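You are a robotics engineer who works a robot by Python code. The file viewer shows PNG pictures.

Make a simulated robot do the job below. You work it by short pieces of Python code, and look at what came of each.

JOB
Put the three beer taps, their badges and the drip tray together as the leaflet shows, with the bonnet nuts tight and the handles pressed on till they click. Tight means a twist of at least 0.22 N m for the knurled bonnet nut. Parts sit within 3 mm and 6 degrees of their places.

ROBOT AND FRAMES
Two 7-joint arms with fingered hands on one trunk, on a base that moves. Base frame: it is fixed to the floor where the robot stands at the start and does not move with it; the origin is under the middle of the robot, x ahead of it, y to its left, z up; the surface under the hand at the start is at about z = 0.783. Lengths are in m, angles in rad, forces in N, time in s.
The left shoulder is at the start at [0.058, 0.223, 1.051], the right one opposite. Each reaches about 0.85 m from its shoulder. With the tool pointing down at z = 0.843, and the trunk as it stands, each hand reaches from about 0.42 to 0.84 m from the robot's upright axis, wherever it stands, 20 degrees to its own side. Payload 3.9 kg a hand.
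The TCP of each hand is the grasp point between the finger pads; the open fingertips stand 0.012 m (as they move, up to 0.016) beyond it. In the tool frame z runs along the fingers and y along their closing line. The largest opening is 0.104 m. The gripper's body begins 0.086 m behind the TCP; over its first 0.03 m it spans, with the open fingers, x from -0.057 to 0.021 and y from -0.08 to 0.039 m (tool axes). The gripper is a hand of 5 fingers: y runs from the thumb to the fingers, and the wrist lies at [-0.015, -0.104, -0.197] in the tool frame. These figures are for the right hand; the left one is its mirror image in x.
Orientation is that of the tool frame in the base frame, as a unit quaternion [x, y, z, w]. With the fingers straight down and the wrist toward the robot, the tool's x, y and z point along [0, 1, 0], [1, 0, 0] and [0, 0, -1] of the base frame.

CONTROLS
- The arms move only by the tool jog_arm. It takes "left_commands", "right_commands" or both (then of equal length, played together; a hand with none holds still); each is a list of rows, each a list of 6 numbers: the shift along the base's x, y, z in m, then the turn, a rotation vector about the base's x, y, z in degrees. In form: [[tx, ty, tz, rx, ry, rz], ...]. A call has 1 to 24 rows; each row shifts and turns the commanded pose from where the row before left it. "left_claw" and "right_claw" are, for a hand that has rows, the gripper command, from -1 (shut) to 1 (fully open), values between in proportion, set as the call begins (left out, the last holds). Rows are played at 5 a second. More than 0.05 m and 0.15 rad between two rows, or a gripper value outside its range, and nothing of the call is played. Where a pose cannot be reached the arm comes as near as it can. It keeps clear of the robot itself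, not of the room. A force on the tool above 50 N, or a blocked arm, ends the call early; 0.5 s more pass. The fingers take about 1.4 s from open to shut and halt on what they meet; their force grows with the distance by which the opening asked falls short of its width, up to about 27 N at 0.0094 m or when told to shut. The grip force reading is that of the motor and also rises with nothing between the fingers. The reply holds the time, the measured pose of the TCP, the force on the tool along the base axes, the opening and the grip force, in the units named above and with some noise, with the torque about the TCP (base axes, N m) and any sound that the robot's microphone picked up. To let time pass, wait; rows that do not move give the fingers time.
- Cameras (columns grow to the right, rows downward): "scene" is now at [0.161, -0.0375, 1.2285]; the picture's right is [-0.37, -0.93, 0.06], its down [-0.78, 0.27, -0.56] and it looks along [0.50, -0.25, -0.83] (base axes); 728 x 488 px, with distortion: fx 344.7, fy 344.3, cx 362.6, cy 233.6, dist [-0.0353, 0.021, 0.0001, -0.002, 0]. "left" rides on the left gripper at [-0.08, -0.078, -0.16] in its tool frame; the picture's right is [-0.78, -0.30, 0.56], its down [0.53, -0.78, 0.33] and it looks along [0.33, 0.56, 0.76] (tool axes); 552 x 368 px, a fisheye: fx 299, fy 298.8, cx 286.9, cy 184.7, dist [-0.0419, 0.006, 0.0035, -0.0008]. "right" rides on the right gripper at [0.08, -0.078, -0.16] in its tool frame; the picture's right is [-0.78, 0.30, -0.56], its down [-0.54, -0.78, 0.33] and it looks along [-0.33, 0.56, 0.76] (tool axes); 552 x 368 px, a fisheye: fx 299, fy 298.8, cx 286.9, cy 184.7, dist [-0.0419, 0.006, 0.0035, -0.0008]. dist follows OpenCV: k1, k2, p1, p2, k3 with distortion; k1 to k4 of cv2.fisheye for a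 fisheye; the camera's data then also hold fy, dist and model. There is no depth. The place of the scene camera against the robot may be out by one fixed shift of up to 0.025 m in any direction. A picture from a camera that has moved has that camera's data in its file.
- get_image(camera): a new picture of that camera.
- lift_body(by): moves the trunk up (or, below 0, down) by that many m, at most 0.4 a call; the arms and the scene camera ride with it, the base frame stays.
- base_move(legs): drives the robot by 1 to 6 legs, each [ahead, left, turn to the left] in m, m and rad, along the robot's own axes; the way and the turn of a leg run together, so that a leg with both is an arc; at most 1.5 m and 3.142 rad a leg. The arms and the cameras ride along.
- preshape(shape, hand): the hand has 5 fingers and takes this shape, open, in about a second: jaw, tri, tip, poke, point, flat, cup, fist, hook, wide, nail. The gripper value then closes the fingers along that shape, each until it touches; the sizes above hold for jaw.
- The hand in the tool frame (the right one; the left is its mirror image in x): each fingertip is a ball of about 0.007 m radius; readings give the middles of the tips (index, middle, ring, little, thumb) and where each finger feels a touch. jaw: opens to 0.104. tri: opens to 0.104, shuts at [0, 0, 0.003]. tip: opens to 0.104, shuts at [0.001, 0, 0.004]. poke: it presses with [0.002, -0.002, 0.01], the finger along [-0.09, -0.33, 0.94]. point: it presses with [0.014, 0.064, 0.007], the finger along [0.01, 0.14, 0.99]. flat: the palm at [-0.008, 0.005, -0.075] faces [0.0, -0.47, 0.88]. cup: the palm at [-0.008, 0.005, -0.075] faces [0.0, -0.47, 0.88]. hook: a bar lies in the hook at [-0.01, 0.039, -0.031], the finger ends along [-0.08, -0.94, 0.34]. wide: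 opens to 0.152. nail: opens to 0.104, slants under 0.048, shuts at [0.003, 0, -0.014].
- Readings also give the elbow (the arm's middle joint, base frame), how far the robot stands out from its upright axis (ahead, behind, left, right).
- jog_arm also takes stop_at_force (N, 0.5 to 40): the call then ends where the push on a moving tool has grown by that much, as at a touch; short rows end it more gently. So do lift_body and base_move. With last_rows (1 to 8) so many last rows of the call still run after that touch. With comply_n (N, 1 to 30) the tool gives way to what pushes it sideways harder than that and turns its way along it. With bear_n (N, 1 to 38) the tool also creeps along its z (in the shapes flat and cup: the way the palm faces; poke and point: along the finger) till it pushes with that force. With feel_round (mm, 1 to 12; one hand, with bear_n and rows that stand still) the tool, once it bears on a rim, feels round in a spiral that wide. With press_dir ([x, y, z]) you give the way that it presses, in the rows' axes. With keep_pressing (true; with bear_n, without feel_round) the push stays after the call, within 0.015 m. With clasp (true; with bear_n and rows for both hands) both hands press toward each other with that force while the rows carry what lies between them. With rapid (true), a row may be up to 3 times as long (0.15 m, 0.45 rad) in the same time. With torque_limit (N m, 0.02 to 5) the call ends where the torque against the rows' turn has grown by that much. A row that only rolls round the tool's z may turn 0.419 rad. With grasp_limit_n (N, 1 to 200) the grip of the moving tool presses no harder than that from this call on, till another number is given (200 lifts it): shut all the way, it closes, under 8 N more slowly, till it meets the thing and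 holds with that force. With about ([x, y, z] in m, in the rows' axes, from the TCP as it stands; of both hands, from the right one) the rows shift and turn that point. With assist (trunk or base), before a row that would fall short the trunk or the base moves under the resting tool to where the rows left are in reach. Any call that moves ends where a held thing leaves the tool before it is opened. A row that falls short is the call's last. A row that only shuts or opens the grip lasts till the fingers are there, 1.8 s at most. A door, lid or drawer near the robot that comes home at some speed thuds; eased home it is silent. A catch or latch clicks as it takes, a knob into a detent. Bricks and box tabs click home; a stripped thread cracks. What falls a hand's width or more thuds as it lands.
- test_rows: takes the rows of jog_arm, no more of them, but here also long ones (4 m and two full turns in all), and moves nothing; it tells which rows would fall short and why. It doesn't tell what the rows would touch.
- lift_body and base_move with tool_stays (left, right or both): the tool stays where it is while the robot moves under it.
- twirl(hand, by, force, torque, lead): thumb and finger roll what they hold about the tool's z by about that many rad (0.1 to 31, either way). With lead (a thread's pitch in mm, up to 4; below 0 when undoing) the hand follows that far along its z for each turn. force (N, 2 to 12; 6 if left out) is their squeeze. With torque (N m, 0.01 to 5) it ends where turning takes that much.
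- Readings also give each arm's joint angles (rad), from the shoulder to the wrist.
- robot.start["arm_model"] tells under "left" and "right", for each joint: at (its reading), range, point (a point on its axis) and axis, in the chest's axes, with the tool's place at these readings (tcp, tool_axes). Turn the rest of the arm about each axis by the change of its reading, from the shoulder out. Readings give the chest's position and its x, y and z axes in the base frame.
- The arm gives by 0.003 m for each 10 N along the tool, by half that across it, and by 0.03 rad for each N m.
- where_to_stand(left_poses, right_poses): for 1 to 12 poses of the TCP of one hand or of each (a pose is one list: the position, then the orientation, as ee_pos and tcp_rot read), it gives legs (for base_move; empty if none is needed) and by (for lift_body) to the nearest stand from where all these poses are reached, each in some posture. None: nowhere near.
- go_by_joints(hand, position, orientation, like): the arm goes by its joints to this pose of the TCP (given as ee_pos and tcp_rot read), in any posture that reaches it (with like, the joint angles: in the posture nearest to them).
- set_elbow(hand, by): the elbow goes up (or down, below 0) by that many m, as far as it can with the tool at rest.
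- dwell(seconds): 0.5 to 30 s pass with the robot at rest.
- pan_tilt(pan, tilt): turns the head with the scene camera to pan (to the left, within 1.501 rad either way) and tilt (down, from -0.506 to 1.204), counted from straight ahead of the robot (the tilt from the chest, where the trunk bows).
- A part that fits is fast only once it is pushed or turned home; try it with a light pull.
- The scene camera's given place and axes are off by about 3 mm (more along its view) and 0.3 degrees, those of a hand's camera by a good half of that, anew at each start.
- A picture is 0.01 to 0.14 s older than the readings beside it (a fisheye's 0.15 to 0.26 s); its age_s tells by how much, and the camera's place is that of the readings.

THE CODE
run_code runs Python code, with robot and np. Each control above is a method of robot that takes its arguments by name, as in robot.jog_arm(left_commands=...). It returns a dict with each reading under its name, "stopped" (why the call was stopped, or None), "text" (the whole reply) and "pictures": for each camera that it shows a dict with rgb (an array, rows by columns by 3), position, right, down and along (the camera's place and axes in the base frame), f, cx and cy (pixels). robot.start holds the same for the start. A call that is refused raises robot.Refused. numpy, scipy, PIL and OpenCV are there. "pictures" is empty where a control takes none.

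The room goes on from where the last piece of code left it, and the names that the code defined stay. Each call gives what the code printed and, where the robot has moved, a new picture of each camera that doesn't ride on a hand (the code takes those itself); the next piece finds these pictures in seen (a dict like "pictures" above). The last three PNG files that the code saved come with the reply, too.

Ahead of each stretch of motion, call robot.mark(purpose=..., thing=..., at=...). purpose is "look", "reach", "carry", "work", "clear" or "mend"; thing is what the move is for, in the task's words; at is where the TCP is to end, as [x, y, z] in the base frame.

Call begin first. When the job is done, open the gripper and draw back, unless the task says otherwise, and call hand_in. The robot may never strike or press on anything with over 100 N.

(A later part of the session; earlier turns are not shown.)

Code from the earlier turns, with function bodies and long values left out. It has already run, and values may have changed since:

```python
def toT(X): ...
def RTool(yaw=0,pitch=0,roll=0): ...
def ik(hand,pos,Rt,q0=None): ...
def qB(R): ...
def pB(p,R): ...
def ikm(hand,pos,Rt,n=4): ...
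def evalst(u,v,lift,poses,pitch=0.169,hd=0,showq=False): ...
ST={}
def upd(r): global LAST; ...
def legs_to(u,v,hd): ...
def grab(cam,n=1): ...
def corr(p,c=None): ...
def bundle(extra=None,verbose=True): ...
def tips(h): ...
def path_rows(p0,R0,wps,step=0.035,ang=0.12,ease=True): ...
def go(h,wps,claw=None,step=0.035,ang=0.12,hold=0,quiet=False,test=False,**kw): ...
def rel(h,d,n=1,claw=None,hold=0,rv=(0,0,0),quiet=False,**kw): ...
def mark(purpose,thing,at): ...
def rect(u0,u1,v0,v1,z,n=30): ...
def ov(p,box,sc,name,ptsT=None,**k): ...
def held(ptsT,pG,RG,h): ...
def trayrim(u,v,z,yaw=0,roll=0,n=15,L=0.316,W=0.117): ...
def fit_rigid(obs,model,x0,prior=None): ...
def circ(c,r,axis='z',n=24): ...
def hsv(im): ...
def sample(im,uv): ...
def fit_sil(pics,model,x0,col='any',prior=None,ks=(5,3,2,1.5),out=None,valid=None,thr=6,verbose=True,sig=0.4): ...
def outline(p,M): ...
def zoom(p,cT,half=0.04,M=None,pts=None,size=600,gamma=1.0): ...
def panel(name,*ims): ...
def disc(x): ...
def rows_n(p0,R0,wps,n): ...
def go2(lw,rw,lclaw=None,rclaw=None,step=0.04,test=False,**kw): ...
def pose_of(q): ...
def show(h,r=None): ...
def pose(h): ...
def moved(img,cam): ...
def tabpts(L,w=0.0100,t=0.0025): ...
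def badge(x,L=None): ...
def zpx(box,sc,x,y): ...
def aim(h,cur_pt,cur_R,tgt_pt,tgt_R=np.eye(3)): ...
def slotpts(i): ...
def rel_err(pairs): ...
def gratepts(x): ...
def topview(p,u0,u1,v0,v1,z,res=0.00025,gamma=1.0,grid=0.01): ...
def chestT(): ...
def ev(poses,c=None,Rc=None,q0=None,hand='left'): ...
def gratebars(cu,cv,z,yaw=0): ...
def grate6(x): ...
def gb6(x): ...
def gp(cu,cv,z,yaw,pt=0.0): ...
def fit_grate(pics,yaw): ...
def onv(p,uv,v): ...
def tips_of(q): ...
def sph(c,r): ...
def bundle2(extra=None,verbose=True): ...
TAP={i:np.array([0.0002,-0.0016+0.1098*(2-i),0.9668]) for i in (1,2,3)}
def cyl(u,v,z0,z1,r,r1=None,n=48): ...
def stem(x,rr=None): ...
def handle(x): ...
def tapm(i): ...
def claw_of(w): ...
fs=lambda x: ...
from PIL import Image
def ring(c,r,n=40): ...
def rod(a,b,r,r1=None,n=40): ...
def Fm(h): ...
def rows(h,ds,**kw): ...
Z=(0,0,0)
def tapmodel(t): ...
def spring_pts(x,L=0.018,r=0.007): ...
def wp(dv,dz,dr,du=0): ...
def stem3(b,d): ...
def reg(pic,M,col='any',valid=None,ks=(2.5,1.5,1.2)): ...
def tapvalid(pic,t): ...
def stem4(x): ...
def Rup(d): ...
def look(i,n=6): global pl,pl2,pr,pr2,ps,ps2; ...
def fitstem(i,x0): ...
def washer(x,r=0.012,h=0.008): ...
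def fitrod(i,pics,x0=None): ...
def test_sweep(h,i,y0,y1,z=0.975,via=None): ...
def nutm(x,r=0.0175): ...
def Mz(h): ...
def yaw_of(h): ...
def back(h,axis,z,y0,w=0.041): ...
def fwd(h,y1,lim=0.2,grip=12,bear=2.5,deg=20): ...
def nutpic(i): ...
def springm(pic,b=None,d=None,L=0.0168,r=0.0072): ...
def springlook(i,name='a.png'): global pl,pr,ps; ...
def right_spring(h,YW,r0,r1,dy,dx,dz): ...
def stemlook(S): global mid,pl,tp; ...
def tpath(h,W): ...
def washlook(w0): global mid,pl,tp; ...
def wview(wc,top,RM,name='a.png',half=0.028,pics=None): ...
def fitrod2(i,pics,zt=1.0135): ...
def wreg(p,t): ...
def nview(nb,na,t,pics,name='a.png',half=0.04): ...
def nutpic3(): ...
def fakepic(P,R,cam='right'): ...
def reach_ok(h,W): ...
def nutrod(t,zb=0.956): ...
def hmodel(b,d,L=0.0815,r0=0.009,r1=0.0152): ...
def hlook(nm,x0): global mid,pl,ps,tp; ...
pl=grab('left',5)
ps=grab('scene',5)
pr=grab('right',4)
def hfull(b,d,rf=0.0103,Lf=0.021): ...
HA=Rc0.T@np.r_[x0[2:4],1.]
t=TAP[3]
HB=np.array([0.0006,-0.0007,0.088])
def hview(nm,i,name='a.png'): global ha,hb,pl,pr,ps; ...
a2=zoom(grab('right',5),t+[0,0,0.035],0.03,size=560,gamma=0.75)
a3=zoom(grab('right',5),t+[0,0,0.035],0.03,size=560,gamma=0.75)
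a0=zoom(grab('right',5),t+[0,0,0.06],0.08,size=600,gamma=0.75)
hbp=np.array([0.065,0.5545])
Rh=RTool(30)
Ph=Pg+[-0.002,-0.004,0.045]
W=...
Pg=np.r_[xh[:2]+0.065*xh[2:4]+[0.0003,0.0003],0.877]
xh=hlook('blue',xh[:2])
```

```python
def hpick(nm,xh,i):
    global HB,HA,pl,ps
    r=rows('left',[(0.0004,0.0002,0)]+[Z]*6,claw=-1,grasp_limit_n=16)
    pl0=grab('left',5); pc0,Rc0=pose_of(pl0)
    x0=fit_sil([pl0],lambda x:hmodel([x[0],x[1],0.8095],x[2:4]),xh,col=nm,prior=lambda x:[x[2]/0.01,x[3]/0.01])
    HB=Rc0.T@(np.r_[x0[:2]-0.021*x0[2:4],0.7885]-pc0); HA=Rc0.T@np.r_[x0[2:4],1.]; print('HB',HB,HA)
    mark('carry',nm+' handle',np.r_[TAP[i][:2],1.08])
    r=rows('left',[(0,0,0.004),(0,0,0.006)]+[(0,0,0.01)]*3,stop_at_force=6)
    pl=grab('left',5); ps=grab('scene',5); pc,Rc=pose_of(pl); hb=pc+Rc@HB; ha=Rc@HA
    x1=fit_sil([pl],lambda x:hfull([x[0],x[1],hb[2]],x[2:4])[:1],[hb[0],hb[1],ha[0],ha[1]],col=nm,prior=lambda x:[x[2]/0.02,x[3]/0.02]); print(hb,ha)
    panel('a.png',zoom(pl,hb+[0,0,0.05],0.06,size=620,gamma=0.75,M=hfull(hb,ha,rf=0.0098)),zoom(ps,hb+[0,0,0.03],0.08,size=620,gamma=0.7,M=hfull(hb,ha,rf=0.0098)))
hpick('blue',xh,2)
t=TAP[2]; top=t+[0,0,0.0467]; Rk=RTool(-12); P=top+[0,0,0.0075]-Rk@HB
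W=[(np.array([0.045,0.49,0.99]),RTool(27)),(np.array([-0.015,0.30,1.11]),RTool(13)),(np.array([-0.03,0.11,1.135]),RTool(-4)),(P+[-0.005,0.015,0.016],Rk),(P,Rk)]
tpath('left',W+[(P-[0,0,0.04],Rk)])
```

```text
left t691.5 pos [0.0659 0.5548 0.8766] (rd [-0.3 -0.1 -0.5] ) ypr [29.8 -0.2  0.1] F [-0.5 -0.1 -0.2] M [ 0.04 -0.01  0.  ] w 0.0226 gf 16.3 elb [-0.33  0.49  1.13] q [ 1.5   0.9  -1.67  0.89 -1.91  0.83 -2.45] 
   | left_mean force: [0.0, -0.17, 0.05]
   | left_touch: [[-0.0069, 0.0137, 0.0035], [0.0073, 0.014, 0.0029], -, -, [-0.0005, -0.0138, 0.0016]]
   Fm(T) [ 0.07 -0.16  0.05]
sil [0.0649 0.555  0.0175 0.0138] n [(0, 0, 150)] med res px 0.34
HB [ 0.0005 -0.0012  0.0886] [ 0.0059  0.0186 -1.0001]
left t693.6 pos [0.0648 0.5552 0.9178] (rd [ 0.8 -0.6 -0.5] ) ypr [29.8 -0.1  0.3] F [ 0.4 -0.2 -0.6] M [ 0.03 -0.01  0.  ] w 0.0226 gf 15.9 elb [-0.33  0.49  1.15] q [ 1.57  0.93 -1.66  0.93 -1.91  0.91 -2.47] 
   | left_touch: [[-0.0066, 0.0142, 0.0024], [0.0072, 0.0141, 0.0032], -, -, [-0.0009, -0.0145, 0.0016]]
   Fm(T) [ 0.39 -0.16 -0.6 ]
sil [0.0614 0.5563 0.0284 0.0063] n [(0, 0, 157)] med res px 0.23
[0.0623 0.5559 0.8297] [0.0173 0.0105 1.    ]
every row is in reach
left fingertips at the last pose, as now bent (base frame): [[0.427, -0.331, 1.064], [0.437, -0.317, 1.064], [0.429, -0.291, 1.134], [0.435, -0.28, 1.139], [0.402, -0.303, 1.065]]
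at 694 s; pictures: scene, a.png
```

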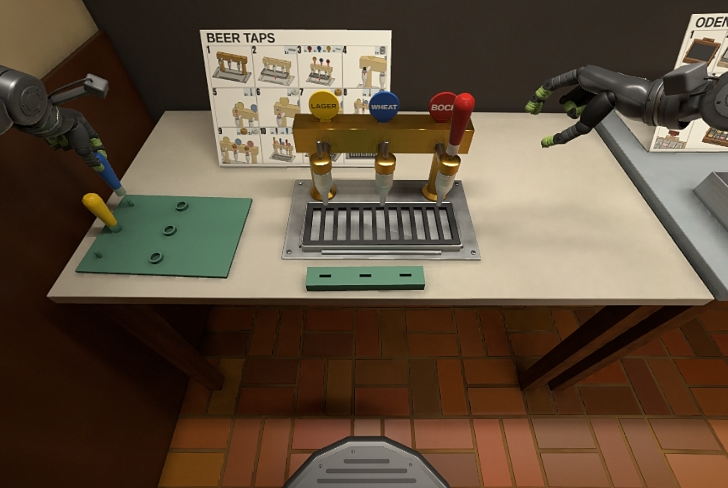

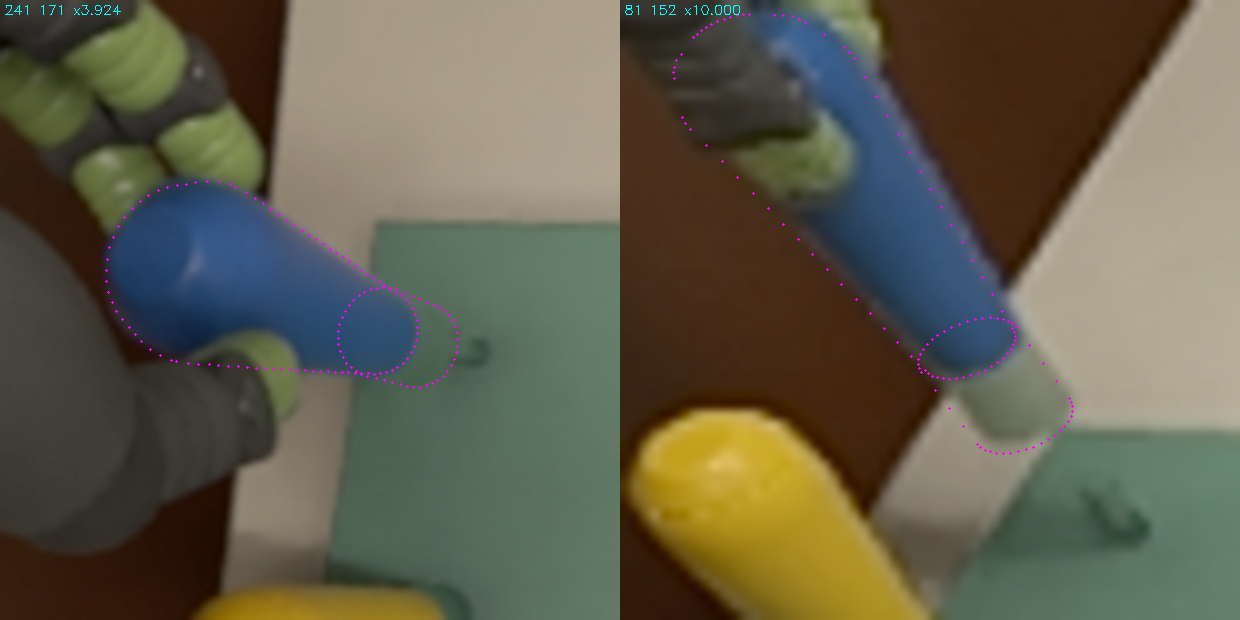

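```python
Rk=Rup([0.009,0.003]).T@RTool(-12); P=top+[0,0,0.0075]-Rk@HB; W[-1]=(P,Rk); W[-2]=(P+[-0.005,0.015,0.016],Rk)
r=go('left',W,step=0.038,hold=2)
hview('blue',2)
panel('b.png',*[zoom(p,t+[0,0,0.045],0.045,size=640,gamma=0.75) for p in (pl,pr,ps)])
for p in (pl,pr,ps):
    c=toT(p['position']); d=(t-c)[:2]; d/=np.linalg.norm(d); print(p['cam'],'right-hand perp',np.array([d[1],-d[0]]))
```

```text
left t698.8 pos [ 0.0024 -0.0018  1.1104] (rd [-0.   0.9  0. ] ) ypr [-12.    0.4  -0.4] F [-0.2 -0.1 -1.3] M [-0.01 -0.   -0.01] w 0.0224 gf 15.7 elb [-0.24  0.3   1.26] q [ 1.89  0.24 -1.52  1.38 -1.86  1.34 -2.17] 
   | left_mean force: [0.02, -0.38, -0.68]
   | left_touch: [[-0.0061, 0.0132, 0.0029], [0.0071, 0.013, 0.0029], -, -, [0.0003, -0.0152, 0.0021]]
by pose [ 0.0018 -0.0027  1.0217] [0.0135 0.011  1.0001]
left right-hand perp [ 0.5555 -0.8315]
right right-hand perp [ 0.921  -0.3896]
scene right-hand perp [-0.0438 -0.999 ]
at 699 s; pictures: scene, a.png, b.png
```

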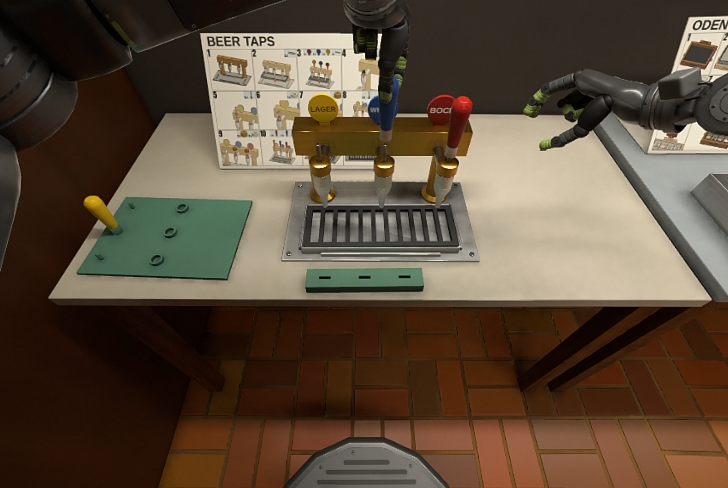

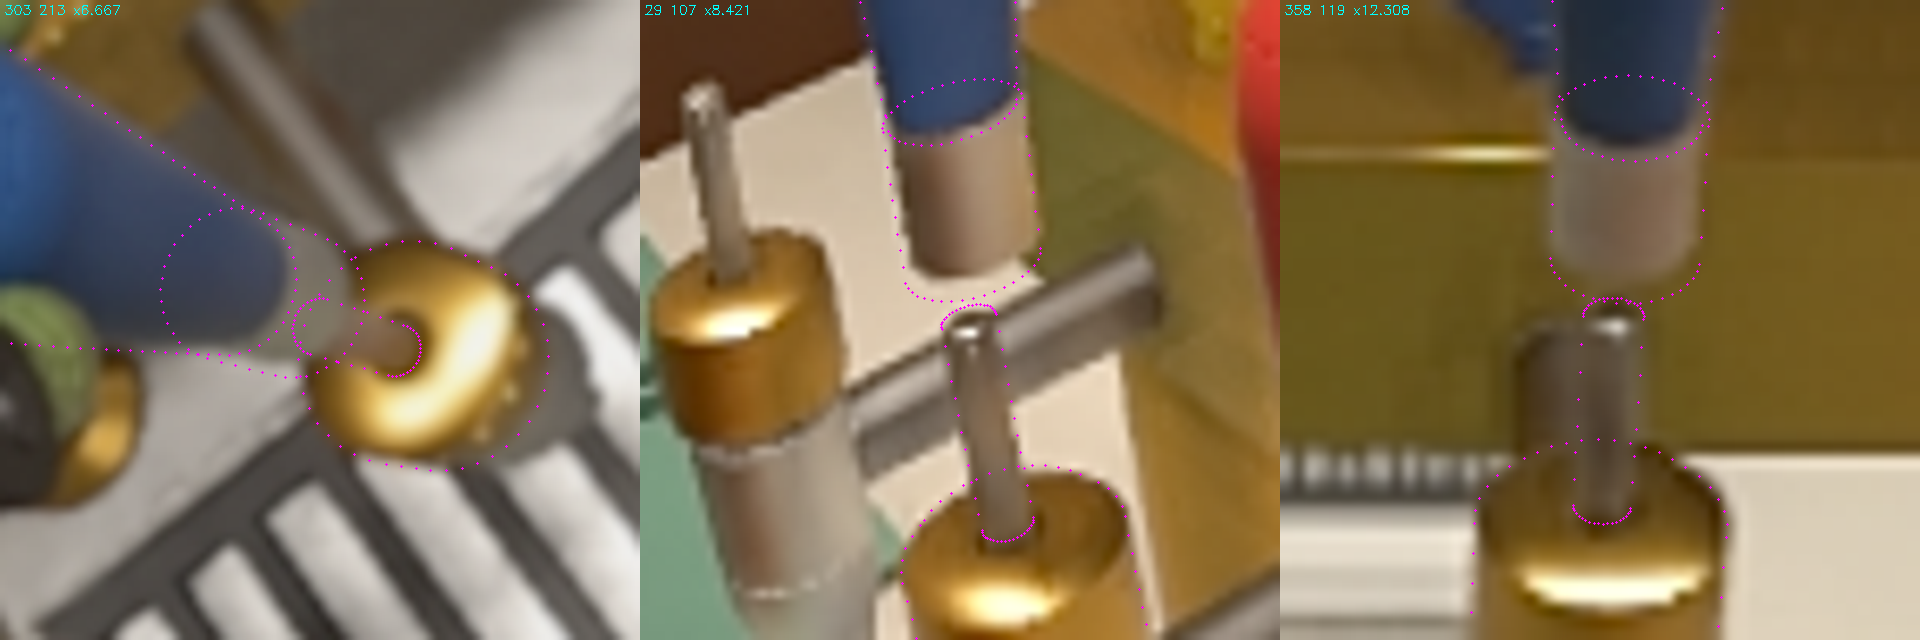

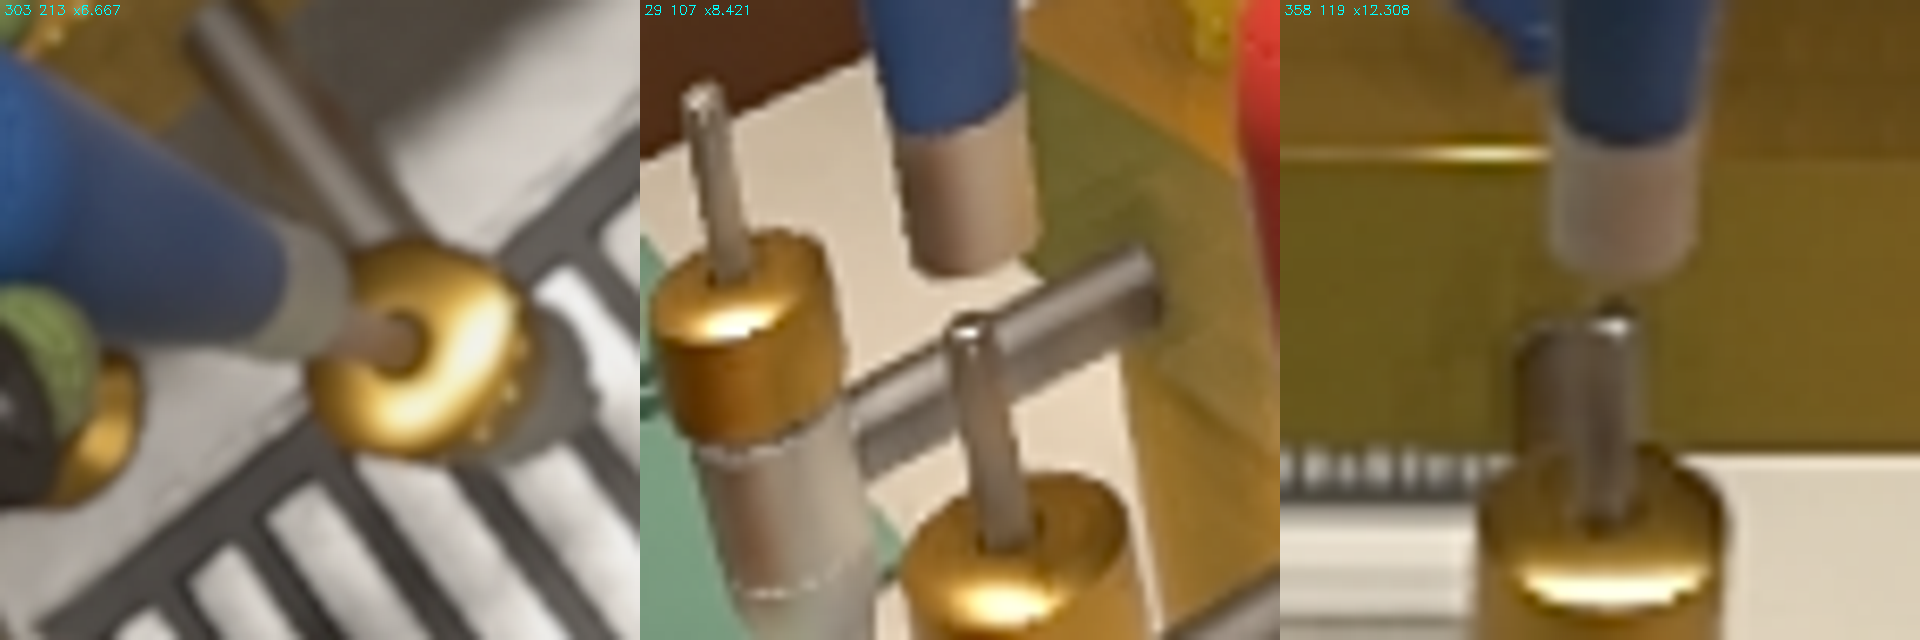

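```python
z0=pose('left')[0][2]
r=rows('left',[(-0.002,0.0009,-0.003)]+[(0,0,-0.003)]*6,stop_at_force=3)
print('down',z0-pose('left')[0][2])
a0=zoom(grab('right',4),t+[0,0,0.04],0.035,size=560,gamma=0.75)
if not r['stopped']:
    mark('work','blue handle',np.r_[t[:2],1.079])
    r=rows('left',[(0,0,-0.002)]*10,stop_at_force=9)
    print('down',z0-pose('left')[0][2])
a1=zoom(grab('right',4),t+[0,0,0.04],0.035,size=560,gamma=0.75)
panel('a.png',a0,a1,zoom(grab('scene',4),t+[0,-0.05,0.04],0.1,size=560,gamma=0.75))
```

```text
left t700.6 pos [-0.0006 -0.0014  1.0873] (rd [-0.2  0.2 -0.8] ) ypr [-12.    0.5  -0.4] F [ 0.4 -0.4  0. ] M [ 0.03 -0.03 -0.02] w 0.023 gf 16.7 elb [-0.23  0.31  1.24] q [ 1.86  0.26 -1.54  1.43 -1.89  1.32 -2.13] 
   | left_touch: [[-0.0055, 0.0129, 0.0029], [0.0071, 0.0128, 0.0023], -, -, [-0.0006, -0.0151, 0.0023]]
   Fm(T) [ 0.38 -0.38  0.  ]
down 0.023080458398917703
left t702.8 pos [-0.0002 -0.0028  1.08  ] (rd [-0.3  0.7  0. ] ) ypr [-12.1   0.7  -0.2] F [-0.6 -1.   3.1] M [-0.02  0.02 -0.02] w 0.0224 gf 16.2 elb [-0.23  0.31  1.24] q [ 1.85  0.26 -1.55  1.44 -1.91  1.3  -2.12] STOP: stopped in row 9 (left hand): the force on the tool changed by as much as was asked; the commanded pose now lies on the row's line, as far along as the tool got
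   | left_touch: [[-0.0069, 0.0126, 0.0029], [0.0076, 0.0144, 0.0028], -, -, [0.0003, -0.0142, 0.002]]
   | heard: snap
   | stopped in row 9 (left hand): the force on the tool changed by as much as was asked; the commanded pose now lies on the row's line, as far along as the tool got
   Fm(T) [-0.65 -1.03  3.1 ]
down 0.030360218255711002
at 703 s; pictures: scene, a.png
```

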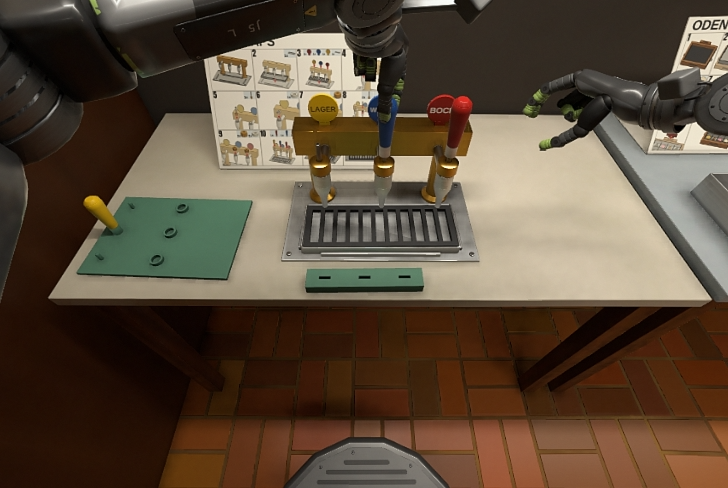

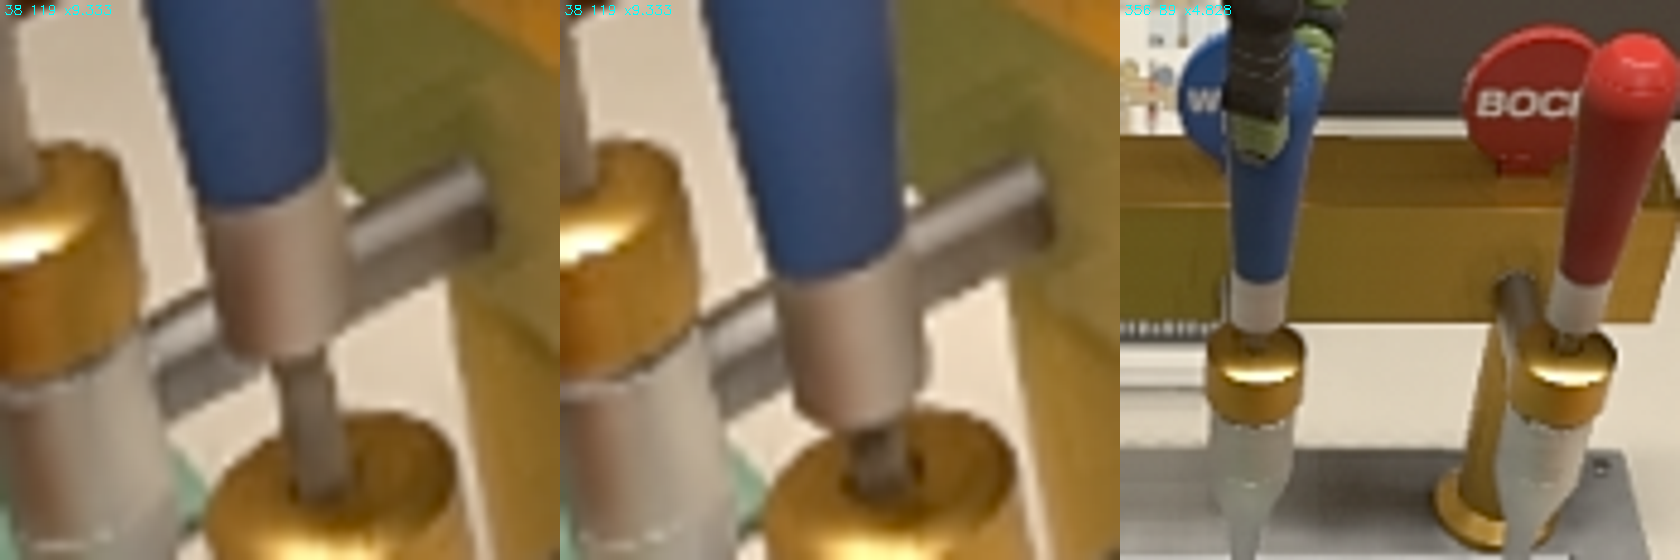

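```python
def pullcheck(t):
    z1=pose('left')[0][2]; f=Fm('left')[2]
    a0=zoom(grab('right',4),t+[0,0,0.035],0.03,size=500,gamma=0.75)
    r=rows('left',[(0,0,0.0015)]*7,stop_at_force=max(3.5,f+4.5)); z2=pose('left')[0][2]; f2=Fm('left')[2]; held=bool(r['stopped']) or f2<-2.5
    a1=zoom(grab('right',4),t+[0,0,0.035],0.03,size=500,gamma=0.75)
    r=rows('left',[(0,0,-0.0015)]*9,stop_at_force=abs(f2)+6); z3=pose('left')[0][2]
    a2=zoom(grab('right',4),t+[0,0,0.035],0.03,size=500,gamma=0.75)
    print('held',held,z1,z2,z3); panel('a.png',a0,a1,a2)
pullcheck(t)
```

```text
left t704.9 pos [ 0.0001 -0.001   1.084 ] (rd [-0.4  0.1 -0.2] ) ypr [-12.1   0.5  -0.3] F [-0.8 -0.4 -1. ] M [-0.04  0.02  0.01] w 0.0224 gf 16.4 elb [-0.24  0.31  1.24] q [ 1.86  0.26 -1.55  1.44 -1.9   1.31 -2.12] STOP: stopped in row 7 (left hand): the force on the tool changed by as much as was asked; the commanded pose now lies on the row's line, as far along as the tool got
   | left_touch: [[-0.0073, 0.0124, 0.0029], [0.0076, 0.0147, 0.003], -, -, [-0.0009, -0.0144, 0.0021]]
   | heard: pop
   | stopped in row 7 (left hand): the force on the tool changed by as much as was asked; the commanded pose now lies on the row's line, as far along as the tool got
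   Fm(T) [-0.79 -0.44 -1.  ]
left t706.9 pos [-0.0003 -0.0019  1.0793] (rd [ 0.2 -0.2 -0.6] ) ypr [-12.1   0.6  -0.3] F [0.6 0.5 2.2] M [ 0.01 -0.01 -0.01] w 0.0222 gf 15.6 elb [-0.23  0.31  1.24] q [ 1.85  0.26 -1.55  1.44 -1.91  1.31 -2.12] STOP: stopped in row 8 (left hand): the force on the tool changed by as much as was asked; the commanded pose now lies on the row's line, as far along as the tool got
   | left_touch: [[-0.0066, 0.0129, 0.0026], [0.0069, 0.0136, 0.0029], -, -, [0.0008, -0.0135, 0.0019]]
   | heard: snap
   | stopped in row 8 (left hand): the force on the tool changed by as much as was asked; the commanded pose now lies on the row's line, as far along as the tool got
   Fm(T) [0.57 0.46 2.2 ]
held True 1.0799915209790443 1.0839561031967782 1.0793396463541078
at 707 s; pictures: scene, a.png
```

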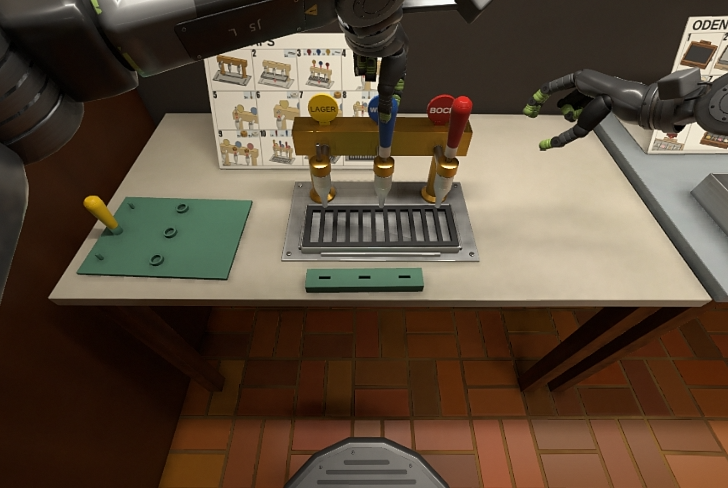

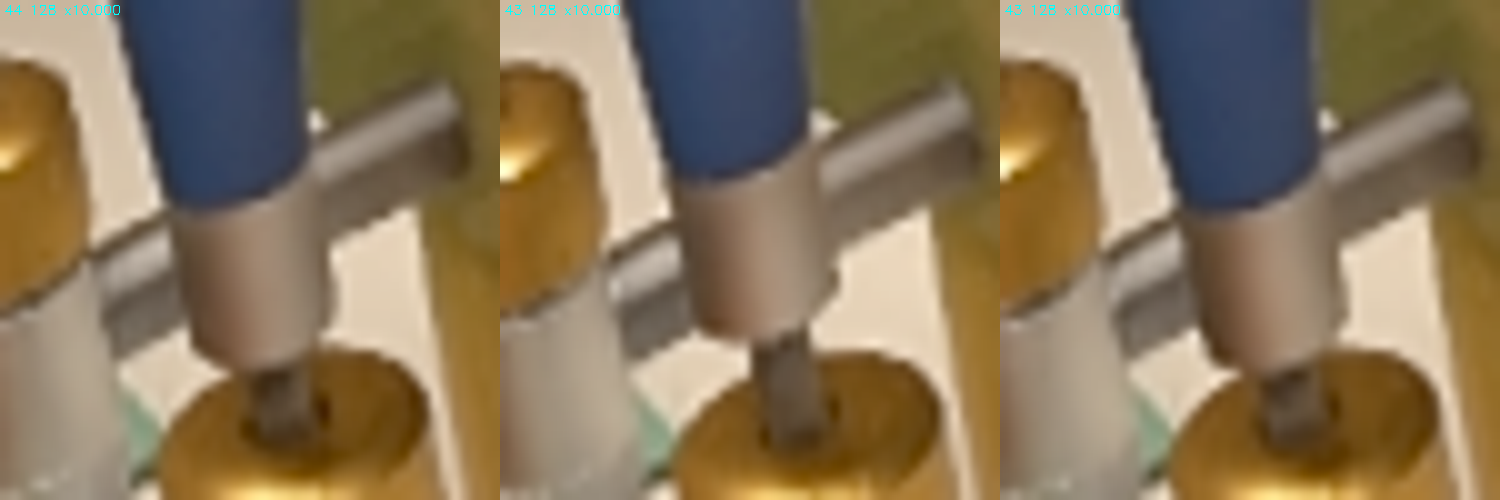

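```python
z1=pose('left')[0][2]
a0=zoom(grab('right',4),t+[0,0,0.035],0.03,size=500,gamma=0.75)
r=rows('left',[(0,0,0.0011)]*4+[Z]*3); z2=pose('left')[0][2]
a1=zoom(grab('right',4),t+[0,0,0.035],0.03,size=500,gamma=0.75)
print(z1,z2); panel('a.png',a0,a1)
```

```text
left t708.4 pos [-0.0003 -0.0021  1.0826] (rd [-0.2  0.8 -0.7] ) ypr [-12.1   0.6  -0.3] F [ 0.3 -0.4 -1. ] M [-0.02 -0.02  0.  ] w 0.0222 gf 15.8 elb [-0.23  0.31  1.24] q [ 1.85  0.26 -1.55  1.44 -1.9   1.31 -2.12] 
   | left_mean force: [0.16, 0.01, -1.35]
   | left_touch: [[-0.0071, 0.013, 0.0028], [0.0068, 0.0134, 0.0034], -, -, [0.0004, -0.0144, 0.0022]]
   Fm(T) [ 0.14  0.07 -1.35]
1.0793396463541078 1.082636437352705
at 708 s; pictures: scene, a.png
```

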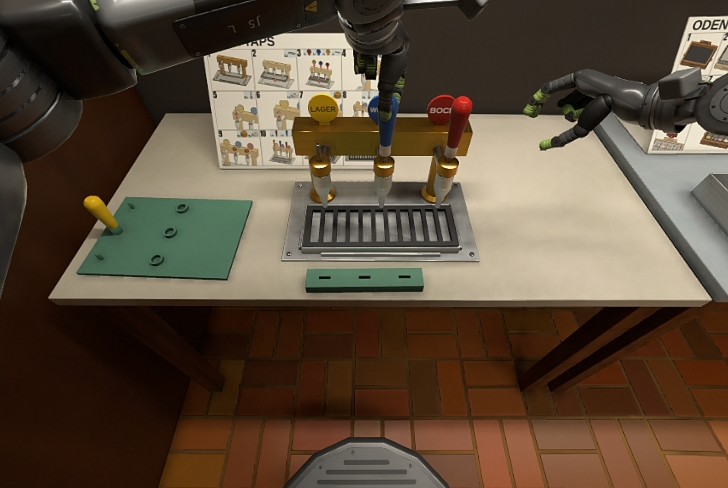

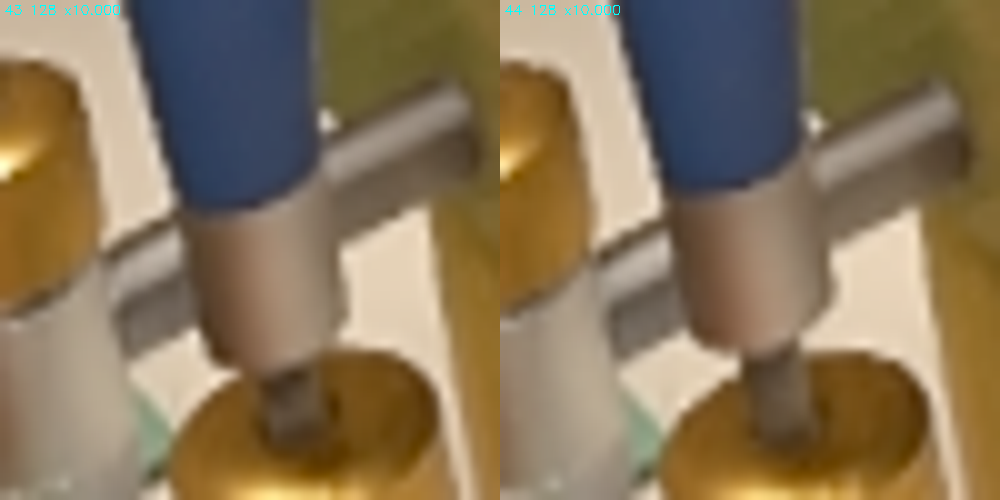

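```python
r=rows('left',[(0,0,0.0009)]*2+[Z]*3); z3=pose('left')[0][2]
a2=zoom(grab('right',4),t+[0,0,0.035],0.03,size=500,gamma=0.75)
print(z3); panel('a.png',a0,a1,a2)
```

```text
left t709.7 pos [ 0.0002 -0.0023  1.0843] (rd [ 0.1  0.1 -0.3] ) ypr [-12.    0.5  -0.3] F [ 0.1 -0.3 -6.6] M [-0.01 -0.01 -0.08] w 0.022 gf 15.9 elb [-0.24  0.31  1.24] q [ 1.86  0.26 -1.55  1.44 -1.9   1.31 -2.12] 
   | left_mean force: [-0.21, -0.17, -5.95]
   | left_touch: [[-0.0076, 0.0133, 0.0032], [0.0065, 0.0134, 0.0022], -, -, [-0.0004, -0.0142, 0.0035]]
   Fm(T) [-0.13 -0.24 -5.95]
1.084294949200382
at 710 s; pictures: scene, a.png
```

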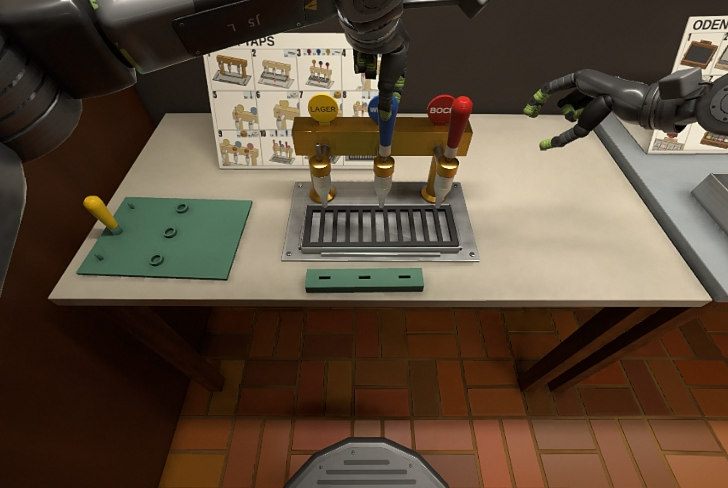

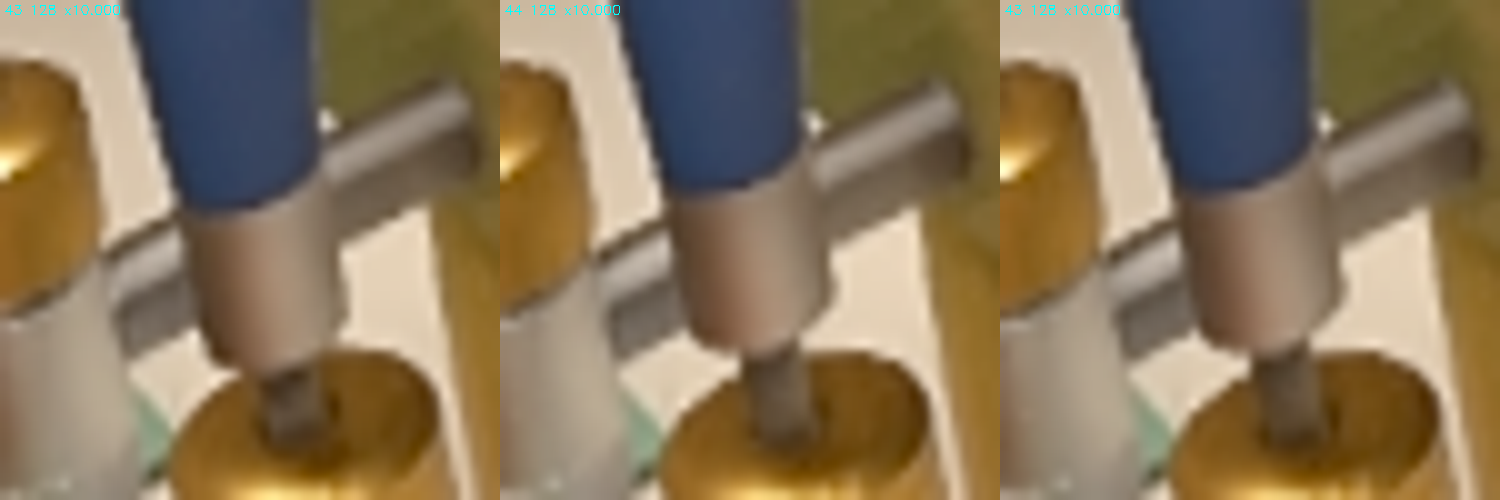

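```python
r=rows('left',[(0,0,-0.002)]*3+[(0,0,-0.0008),Z,Z])
a0=zoom(grab('right',4),t+[0,0,0.035],0.03,size=560,gamma=0.75)
mark('clear','blue handle',[-0.005,0.006,1.135])
r=rows('left',[Z,Z,Z,(0,0,0.015),(0,0,0.025),(-0.005,0.008,0.015)],claw=claw_of(0.047))
a1=zoom(grab('right',4),t+[0,0,0.035],0.03,size=560,gamma=0.75)
hy=np.array([-0.0048,0.5572]); Rh=RTool(30)
Pg=np.r_[hy,0.877]; Ph=Pg+[-0.002,-0.004,0.045]
W=[(np.array([-0.02,0.11,1.13]),RTool(0)),(np.array([-0.02,0.28,1.07]),RTool(14)),(np.array([-0.012,0.44,0.99]),RTool(25)),(Ph+[-0.002,-0.025,0.025],Rh),(Ph,Rh)]
tpath('left',W+[(Pg,Rh)])
panel('a.png',a0,a1,zoom(grab('scene',4),t+[0,-0.05,0.06],0.1,size=560,gamma=0.75))
```

```text
left t711.0 pos [-0.0003 -0.0016  1.0796] (rd [-0.1  0.2 -0.7] ) ypr [-12.    0.6  -0.4] F [-0.2 -0.2  2.8] M [0.01 0.03 0.  ] w 0.0214 gf 16.6 elb [-0.24  0.31  1.24] q [ 1.85  0.26 -1.55  1.44 -1.91  1.31 -2.12] 
   | left_mean force: [0.14, -0.09, 2.15]
   | left_touch: [[-0.0071, 0.0131, 0.0033], [0.0068, 0.0138, 0.0029], -, -, [-0.0009, -0.0142, 0.003]]
   Fm(T) [ 0.16 -0.03  2.15]
left t713.7 pos [-0.006   0.0056  1.1326] (rd [-0.3  0.9 -1.2] ) ypr [-12.2   0.6  -0.4] F [ 0.4 -0.1 -0.1] M [0.05 0.02 0.02] w 0.0469 gf 0.1 elb [-0.24  0.31  1.27] q [ 1.93  0.26 -1.5   1.4  -1.83  1.37 -2.18] 
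   Fm(T) [ 0.35 -0.07 -0.1 ]
every row is in reach
left fingertips at the last pose, as now bent (base frame): [[0.66, 0.199, 0.873], [0.659, 0.217, 0.873], [0.619, 0.228, 0.932], [0.616, 0.239, 0.939], [0.598, 0.2, 0.874]]
at 714 s; pictures: scene, a.png
```

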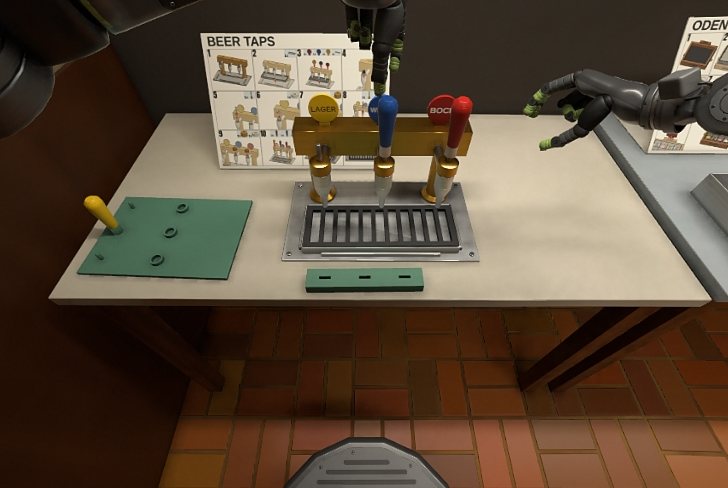

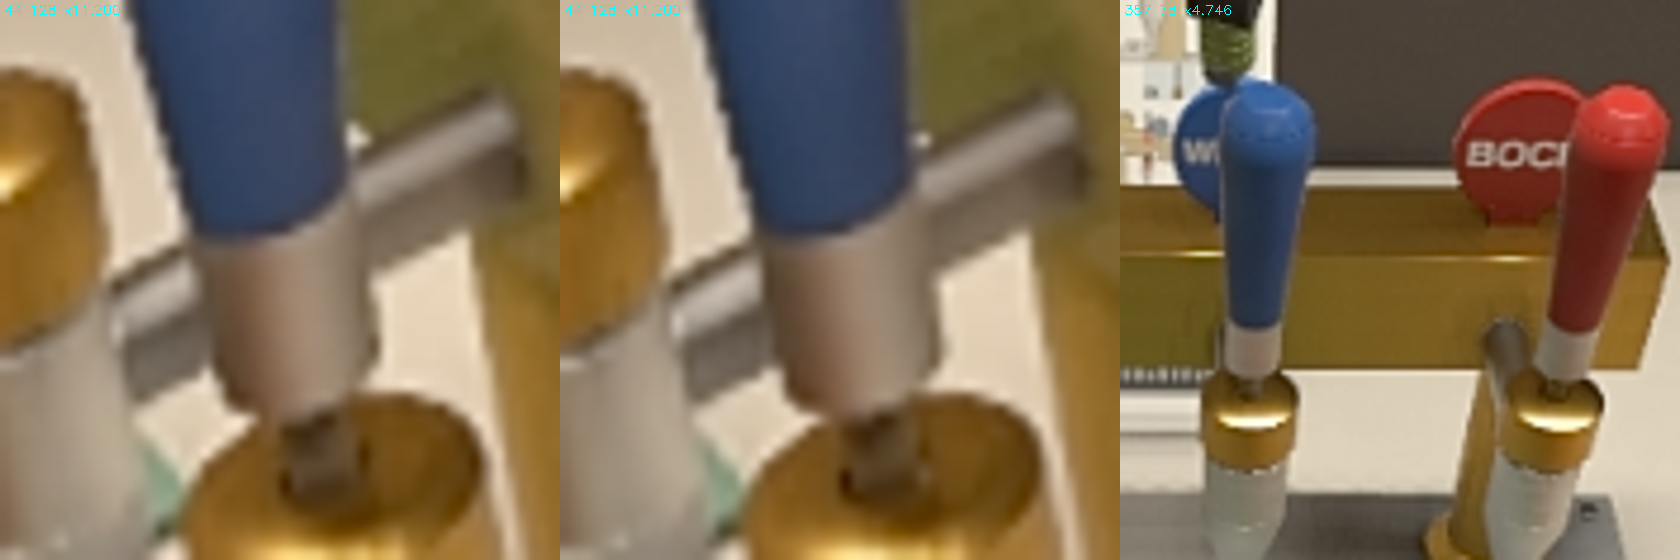

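```python
show('left'); show('right')
print(ST['left_shape'] if 'left_shape' in ST else '', Pg, Ph, [w[0] for w in W])
ps=grab('scene',4); Image.fromarray(ps['rgb']).resize((1456,976)).save('a.png')
```

```text
left t713.7 pos [-0.006   0.0056  1.1326] (rd [-0.3  0.9 -1.2] ) ypr [-12.2   0.6  -0.4] F [ 0.4 -0.1 -0.1] M [0.05 0.02 0.02] w 0.0469 gf 0.1 elb [-0.24  0.31  1.27] q [ 1.93  0.26 -1.5   1.4  -1.83  1.37 -2.18] 
right t713.7 pos [ 0.0143 -0.2502  1.0385] (rd [0.1 0.  0.4] ) ypr [11.8 21.  28.1] F [-0.4 -1.4  0. ] M [ 0.01 -0.01 -0.01] w 0.0471 gf 0.1 elb [-0.4  -0.5   1.14] q [ 1.4   1.17 -1.31  1.62 -1.31  0.56 -3.01] 
tri [-0.0048  0.5572  0.877 ] [-0.0068  0.5532  0.922 ] [array([-0.02,  0.11,  1.13]), array([-0.02,  0.28,  1.07]), array([-0.012,  0.44 ,  0.99 ]), array([-0.0088,  0.5282,  0.947 ]), array([-0.0068,  0.5532,  0.922 ])]
at 714 s; pictures: a.png
```

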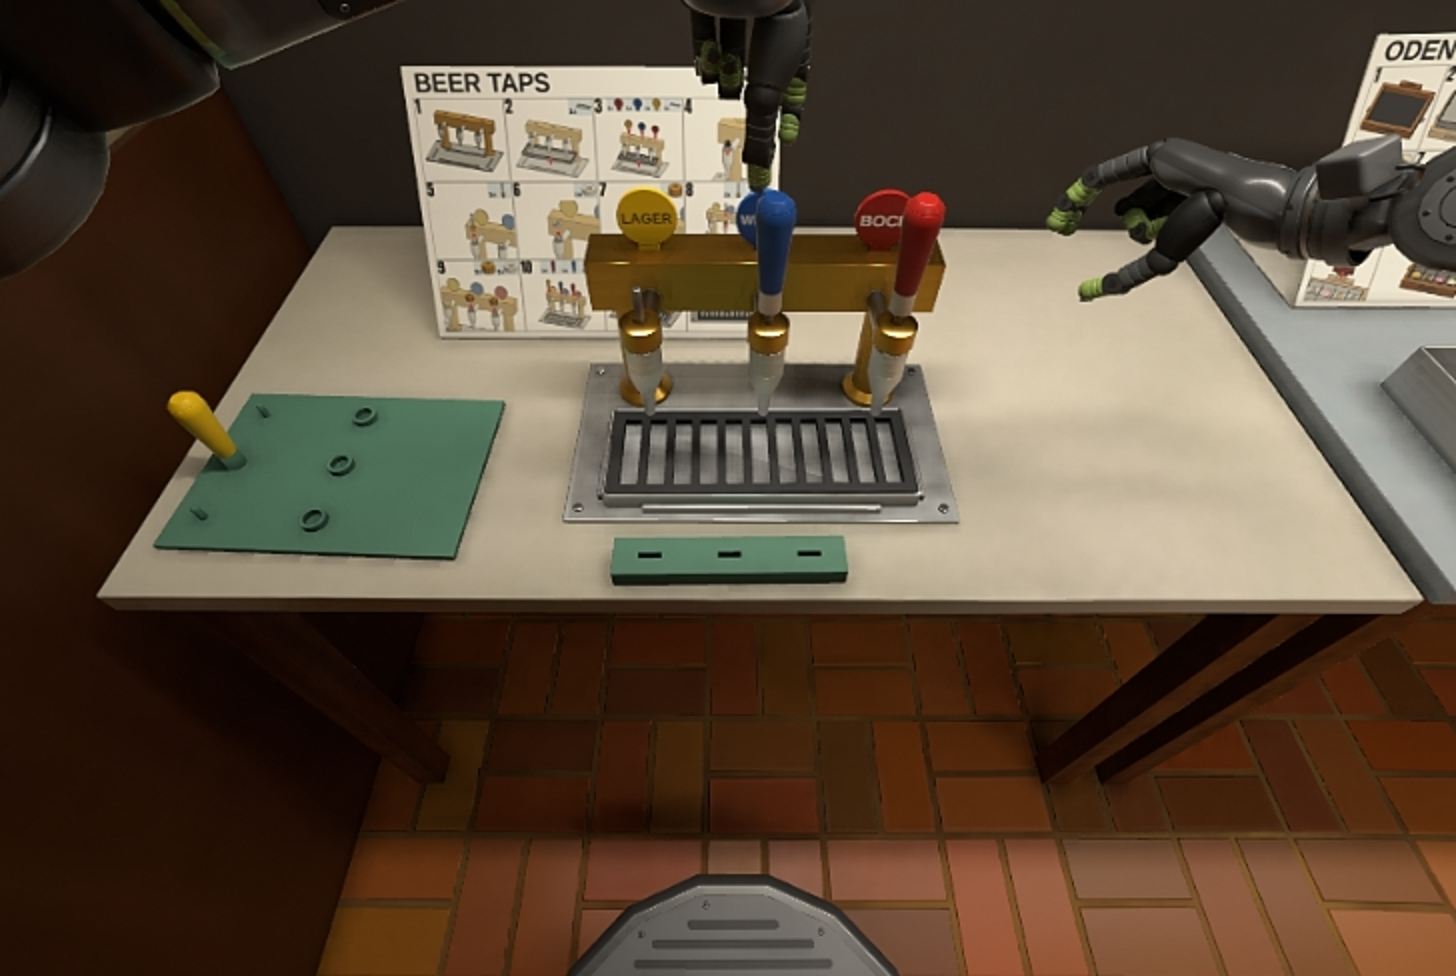

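```python
mark('reach','yellow handle',Pg)
r=go('left',W,step=0.04,hold=2)
xh=hlook('yellow',hy)
assert np.linalg.norm(xh[:2]-hy)<0.005
Pg=np.r_[xh[:2]+0.065*xh[2:4]+[0.0005,0.0005],0.877]
r=go('left',[(Pg+[0,0,0.02],Rh),(Pg,Rh)],step=0.009,hold=2,stop_at_force=3)
xh=hlook('yellow',xh[:2])
```

```text
left t718.1 pos [-0.0057  0.5542  0.9249] (rd [-0.5  0.1 -1.3] ) ypr [30.2  0.1  0.4] F [-0.7 -0.2  0.4] M [ 0.03 -0.01  0.03] w 0.0472 gf 0.1 elb [-0.4   0.54  1.16] q [ 1.63  1.18 -1.7   1.35 -2.02  0.98 -2.29] 
   | left_mean force: [0.15, 0.16, -0.09]
sil [-0.0047  0.556   0.0098  0.0238] n [(0, 0, 136)] med res px 0.22
mid [-0.0059  0.5534  0.9228] handle-mid [0.0018 0.0041]
left t720.6 pos [-0.0048  0.5569  0.8752] (rd [-0.3  0.1 -1.3] ) ypr [30.2 -0.3 -0.1] F [ 0.6 -0.3  0. ] M [0.03 0.   0.01] w 0.0472 gf 0.0 elb [-0.4   0.54  1.14] q [ 1.53  1.16 -1.72  1.29 -2.04  0.87 -2.25] 
   | left_mean force: [-0.1, 0.13, -0.01]
sil [-0.005   0.5555  0.0056  0.0278] n [(0, 0, 164)] med res px 0.33
mid [-0.0052  0.556   0.8731] handle-mid [0.0006 0.0013]
at 721 s; pictures: scene, a.png
```

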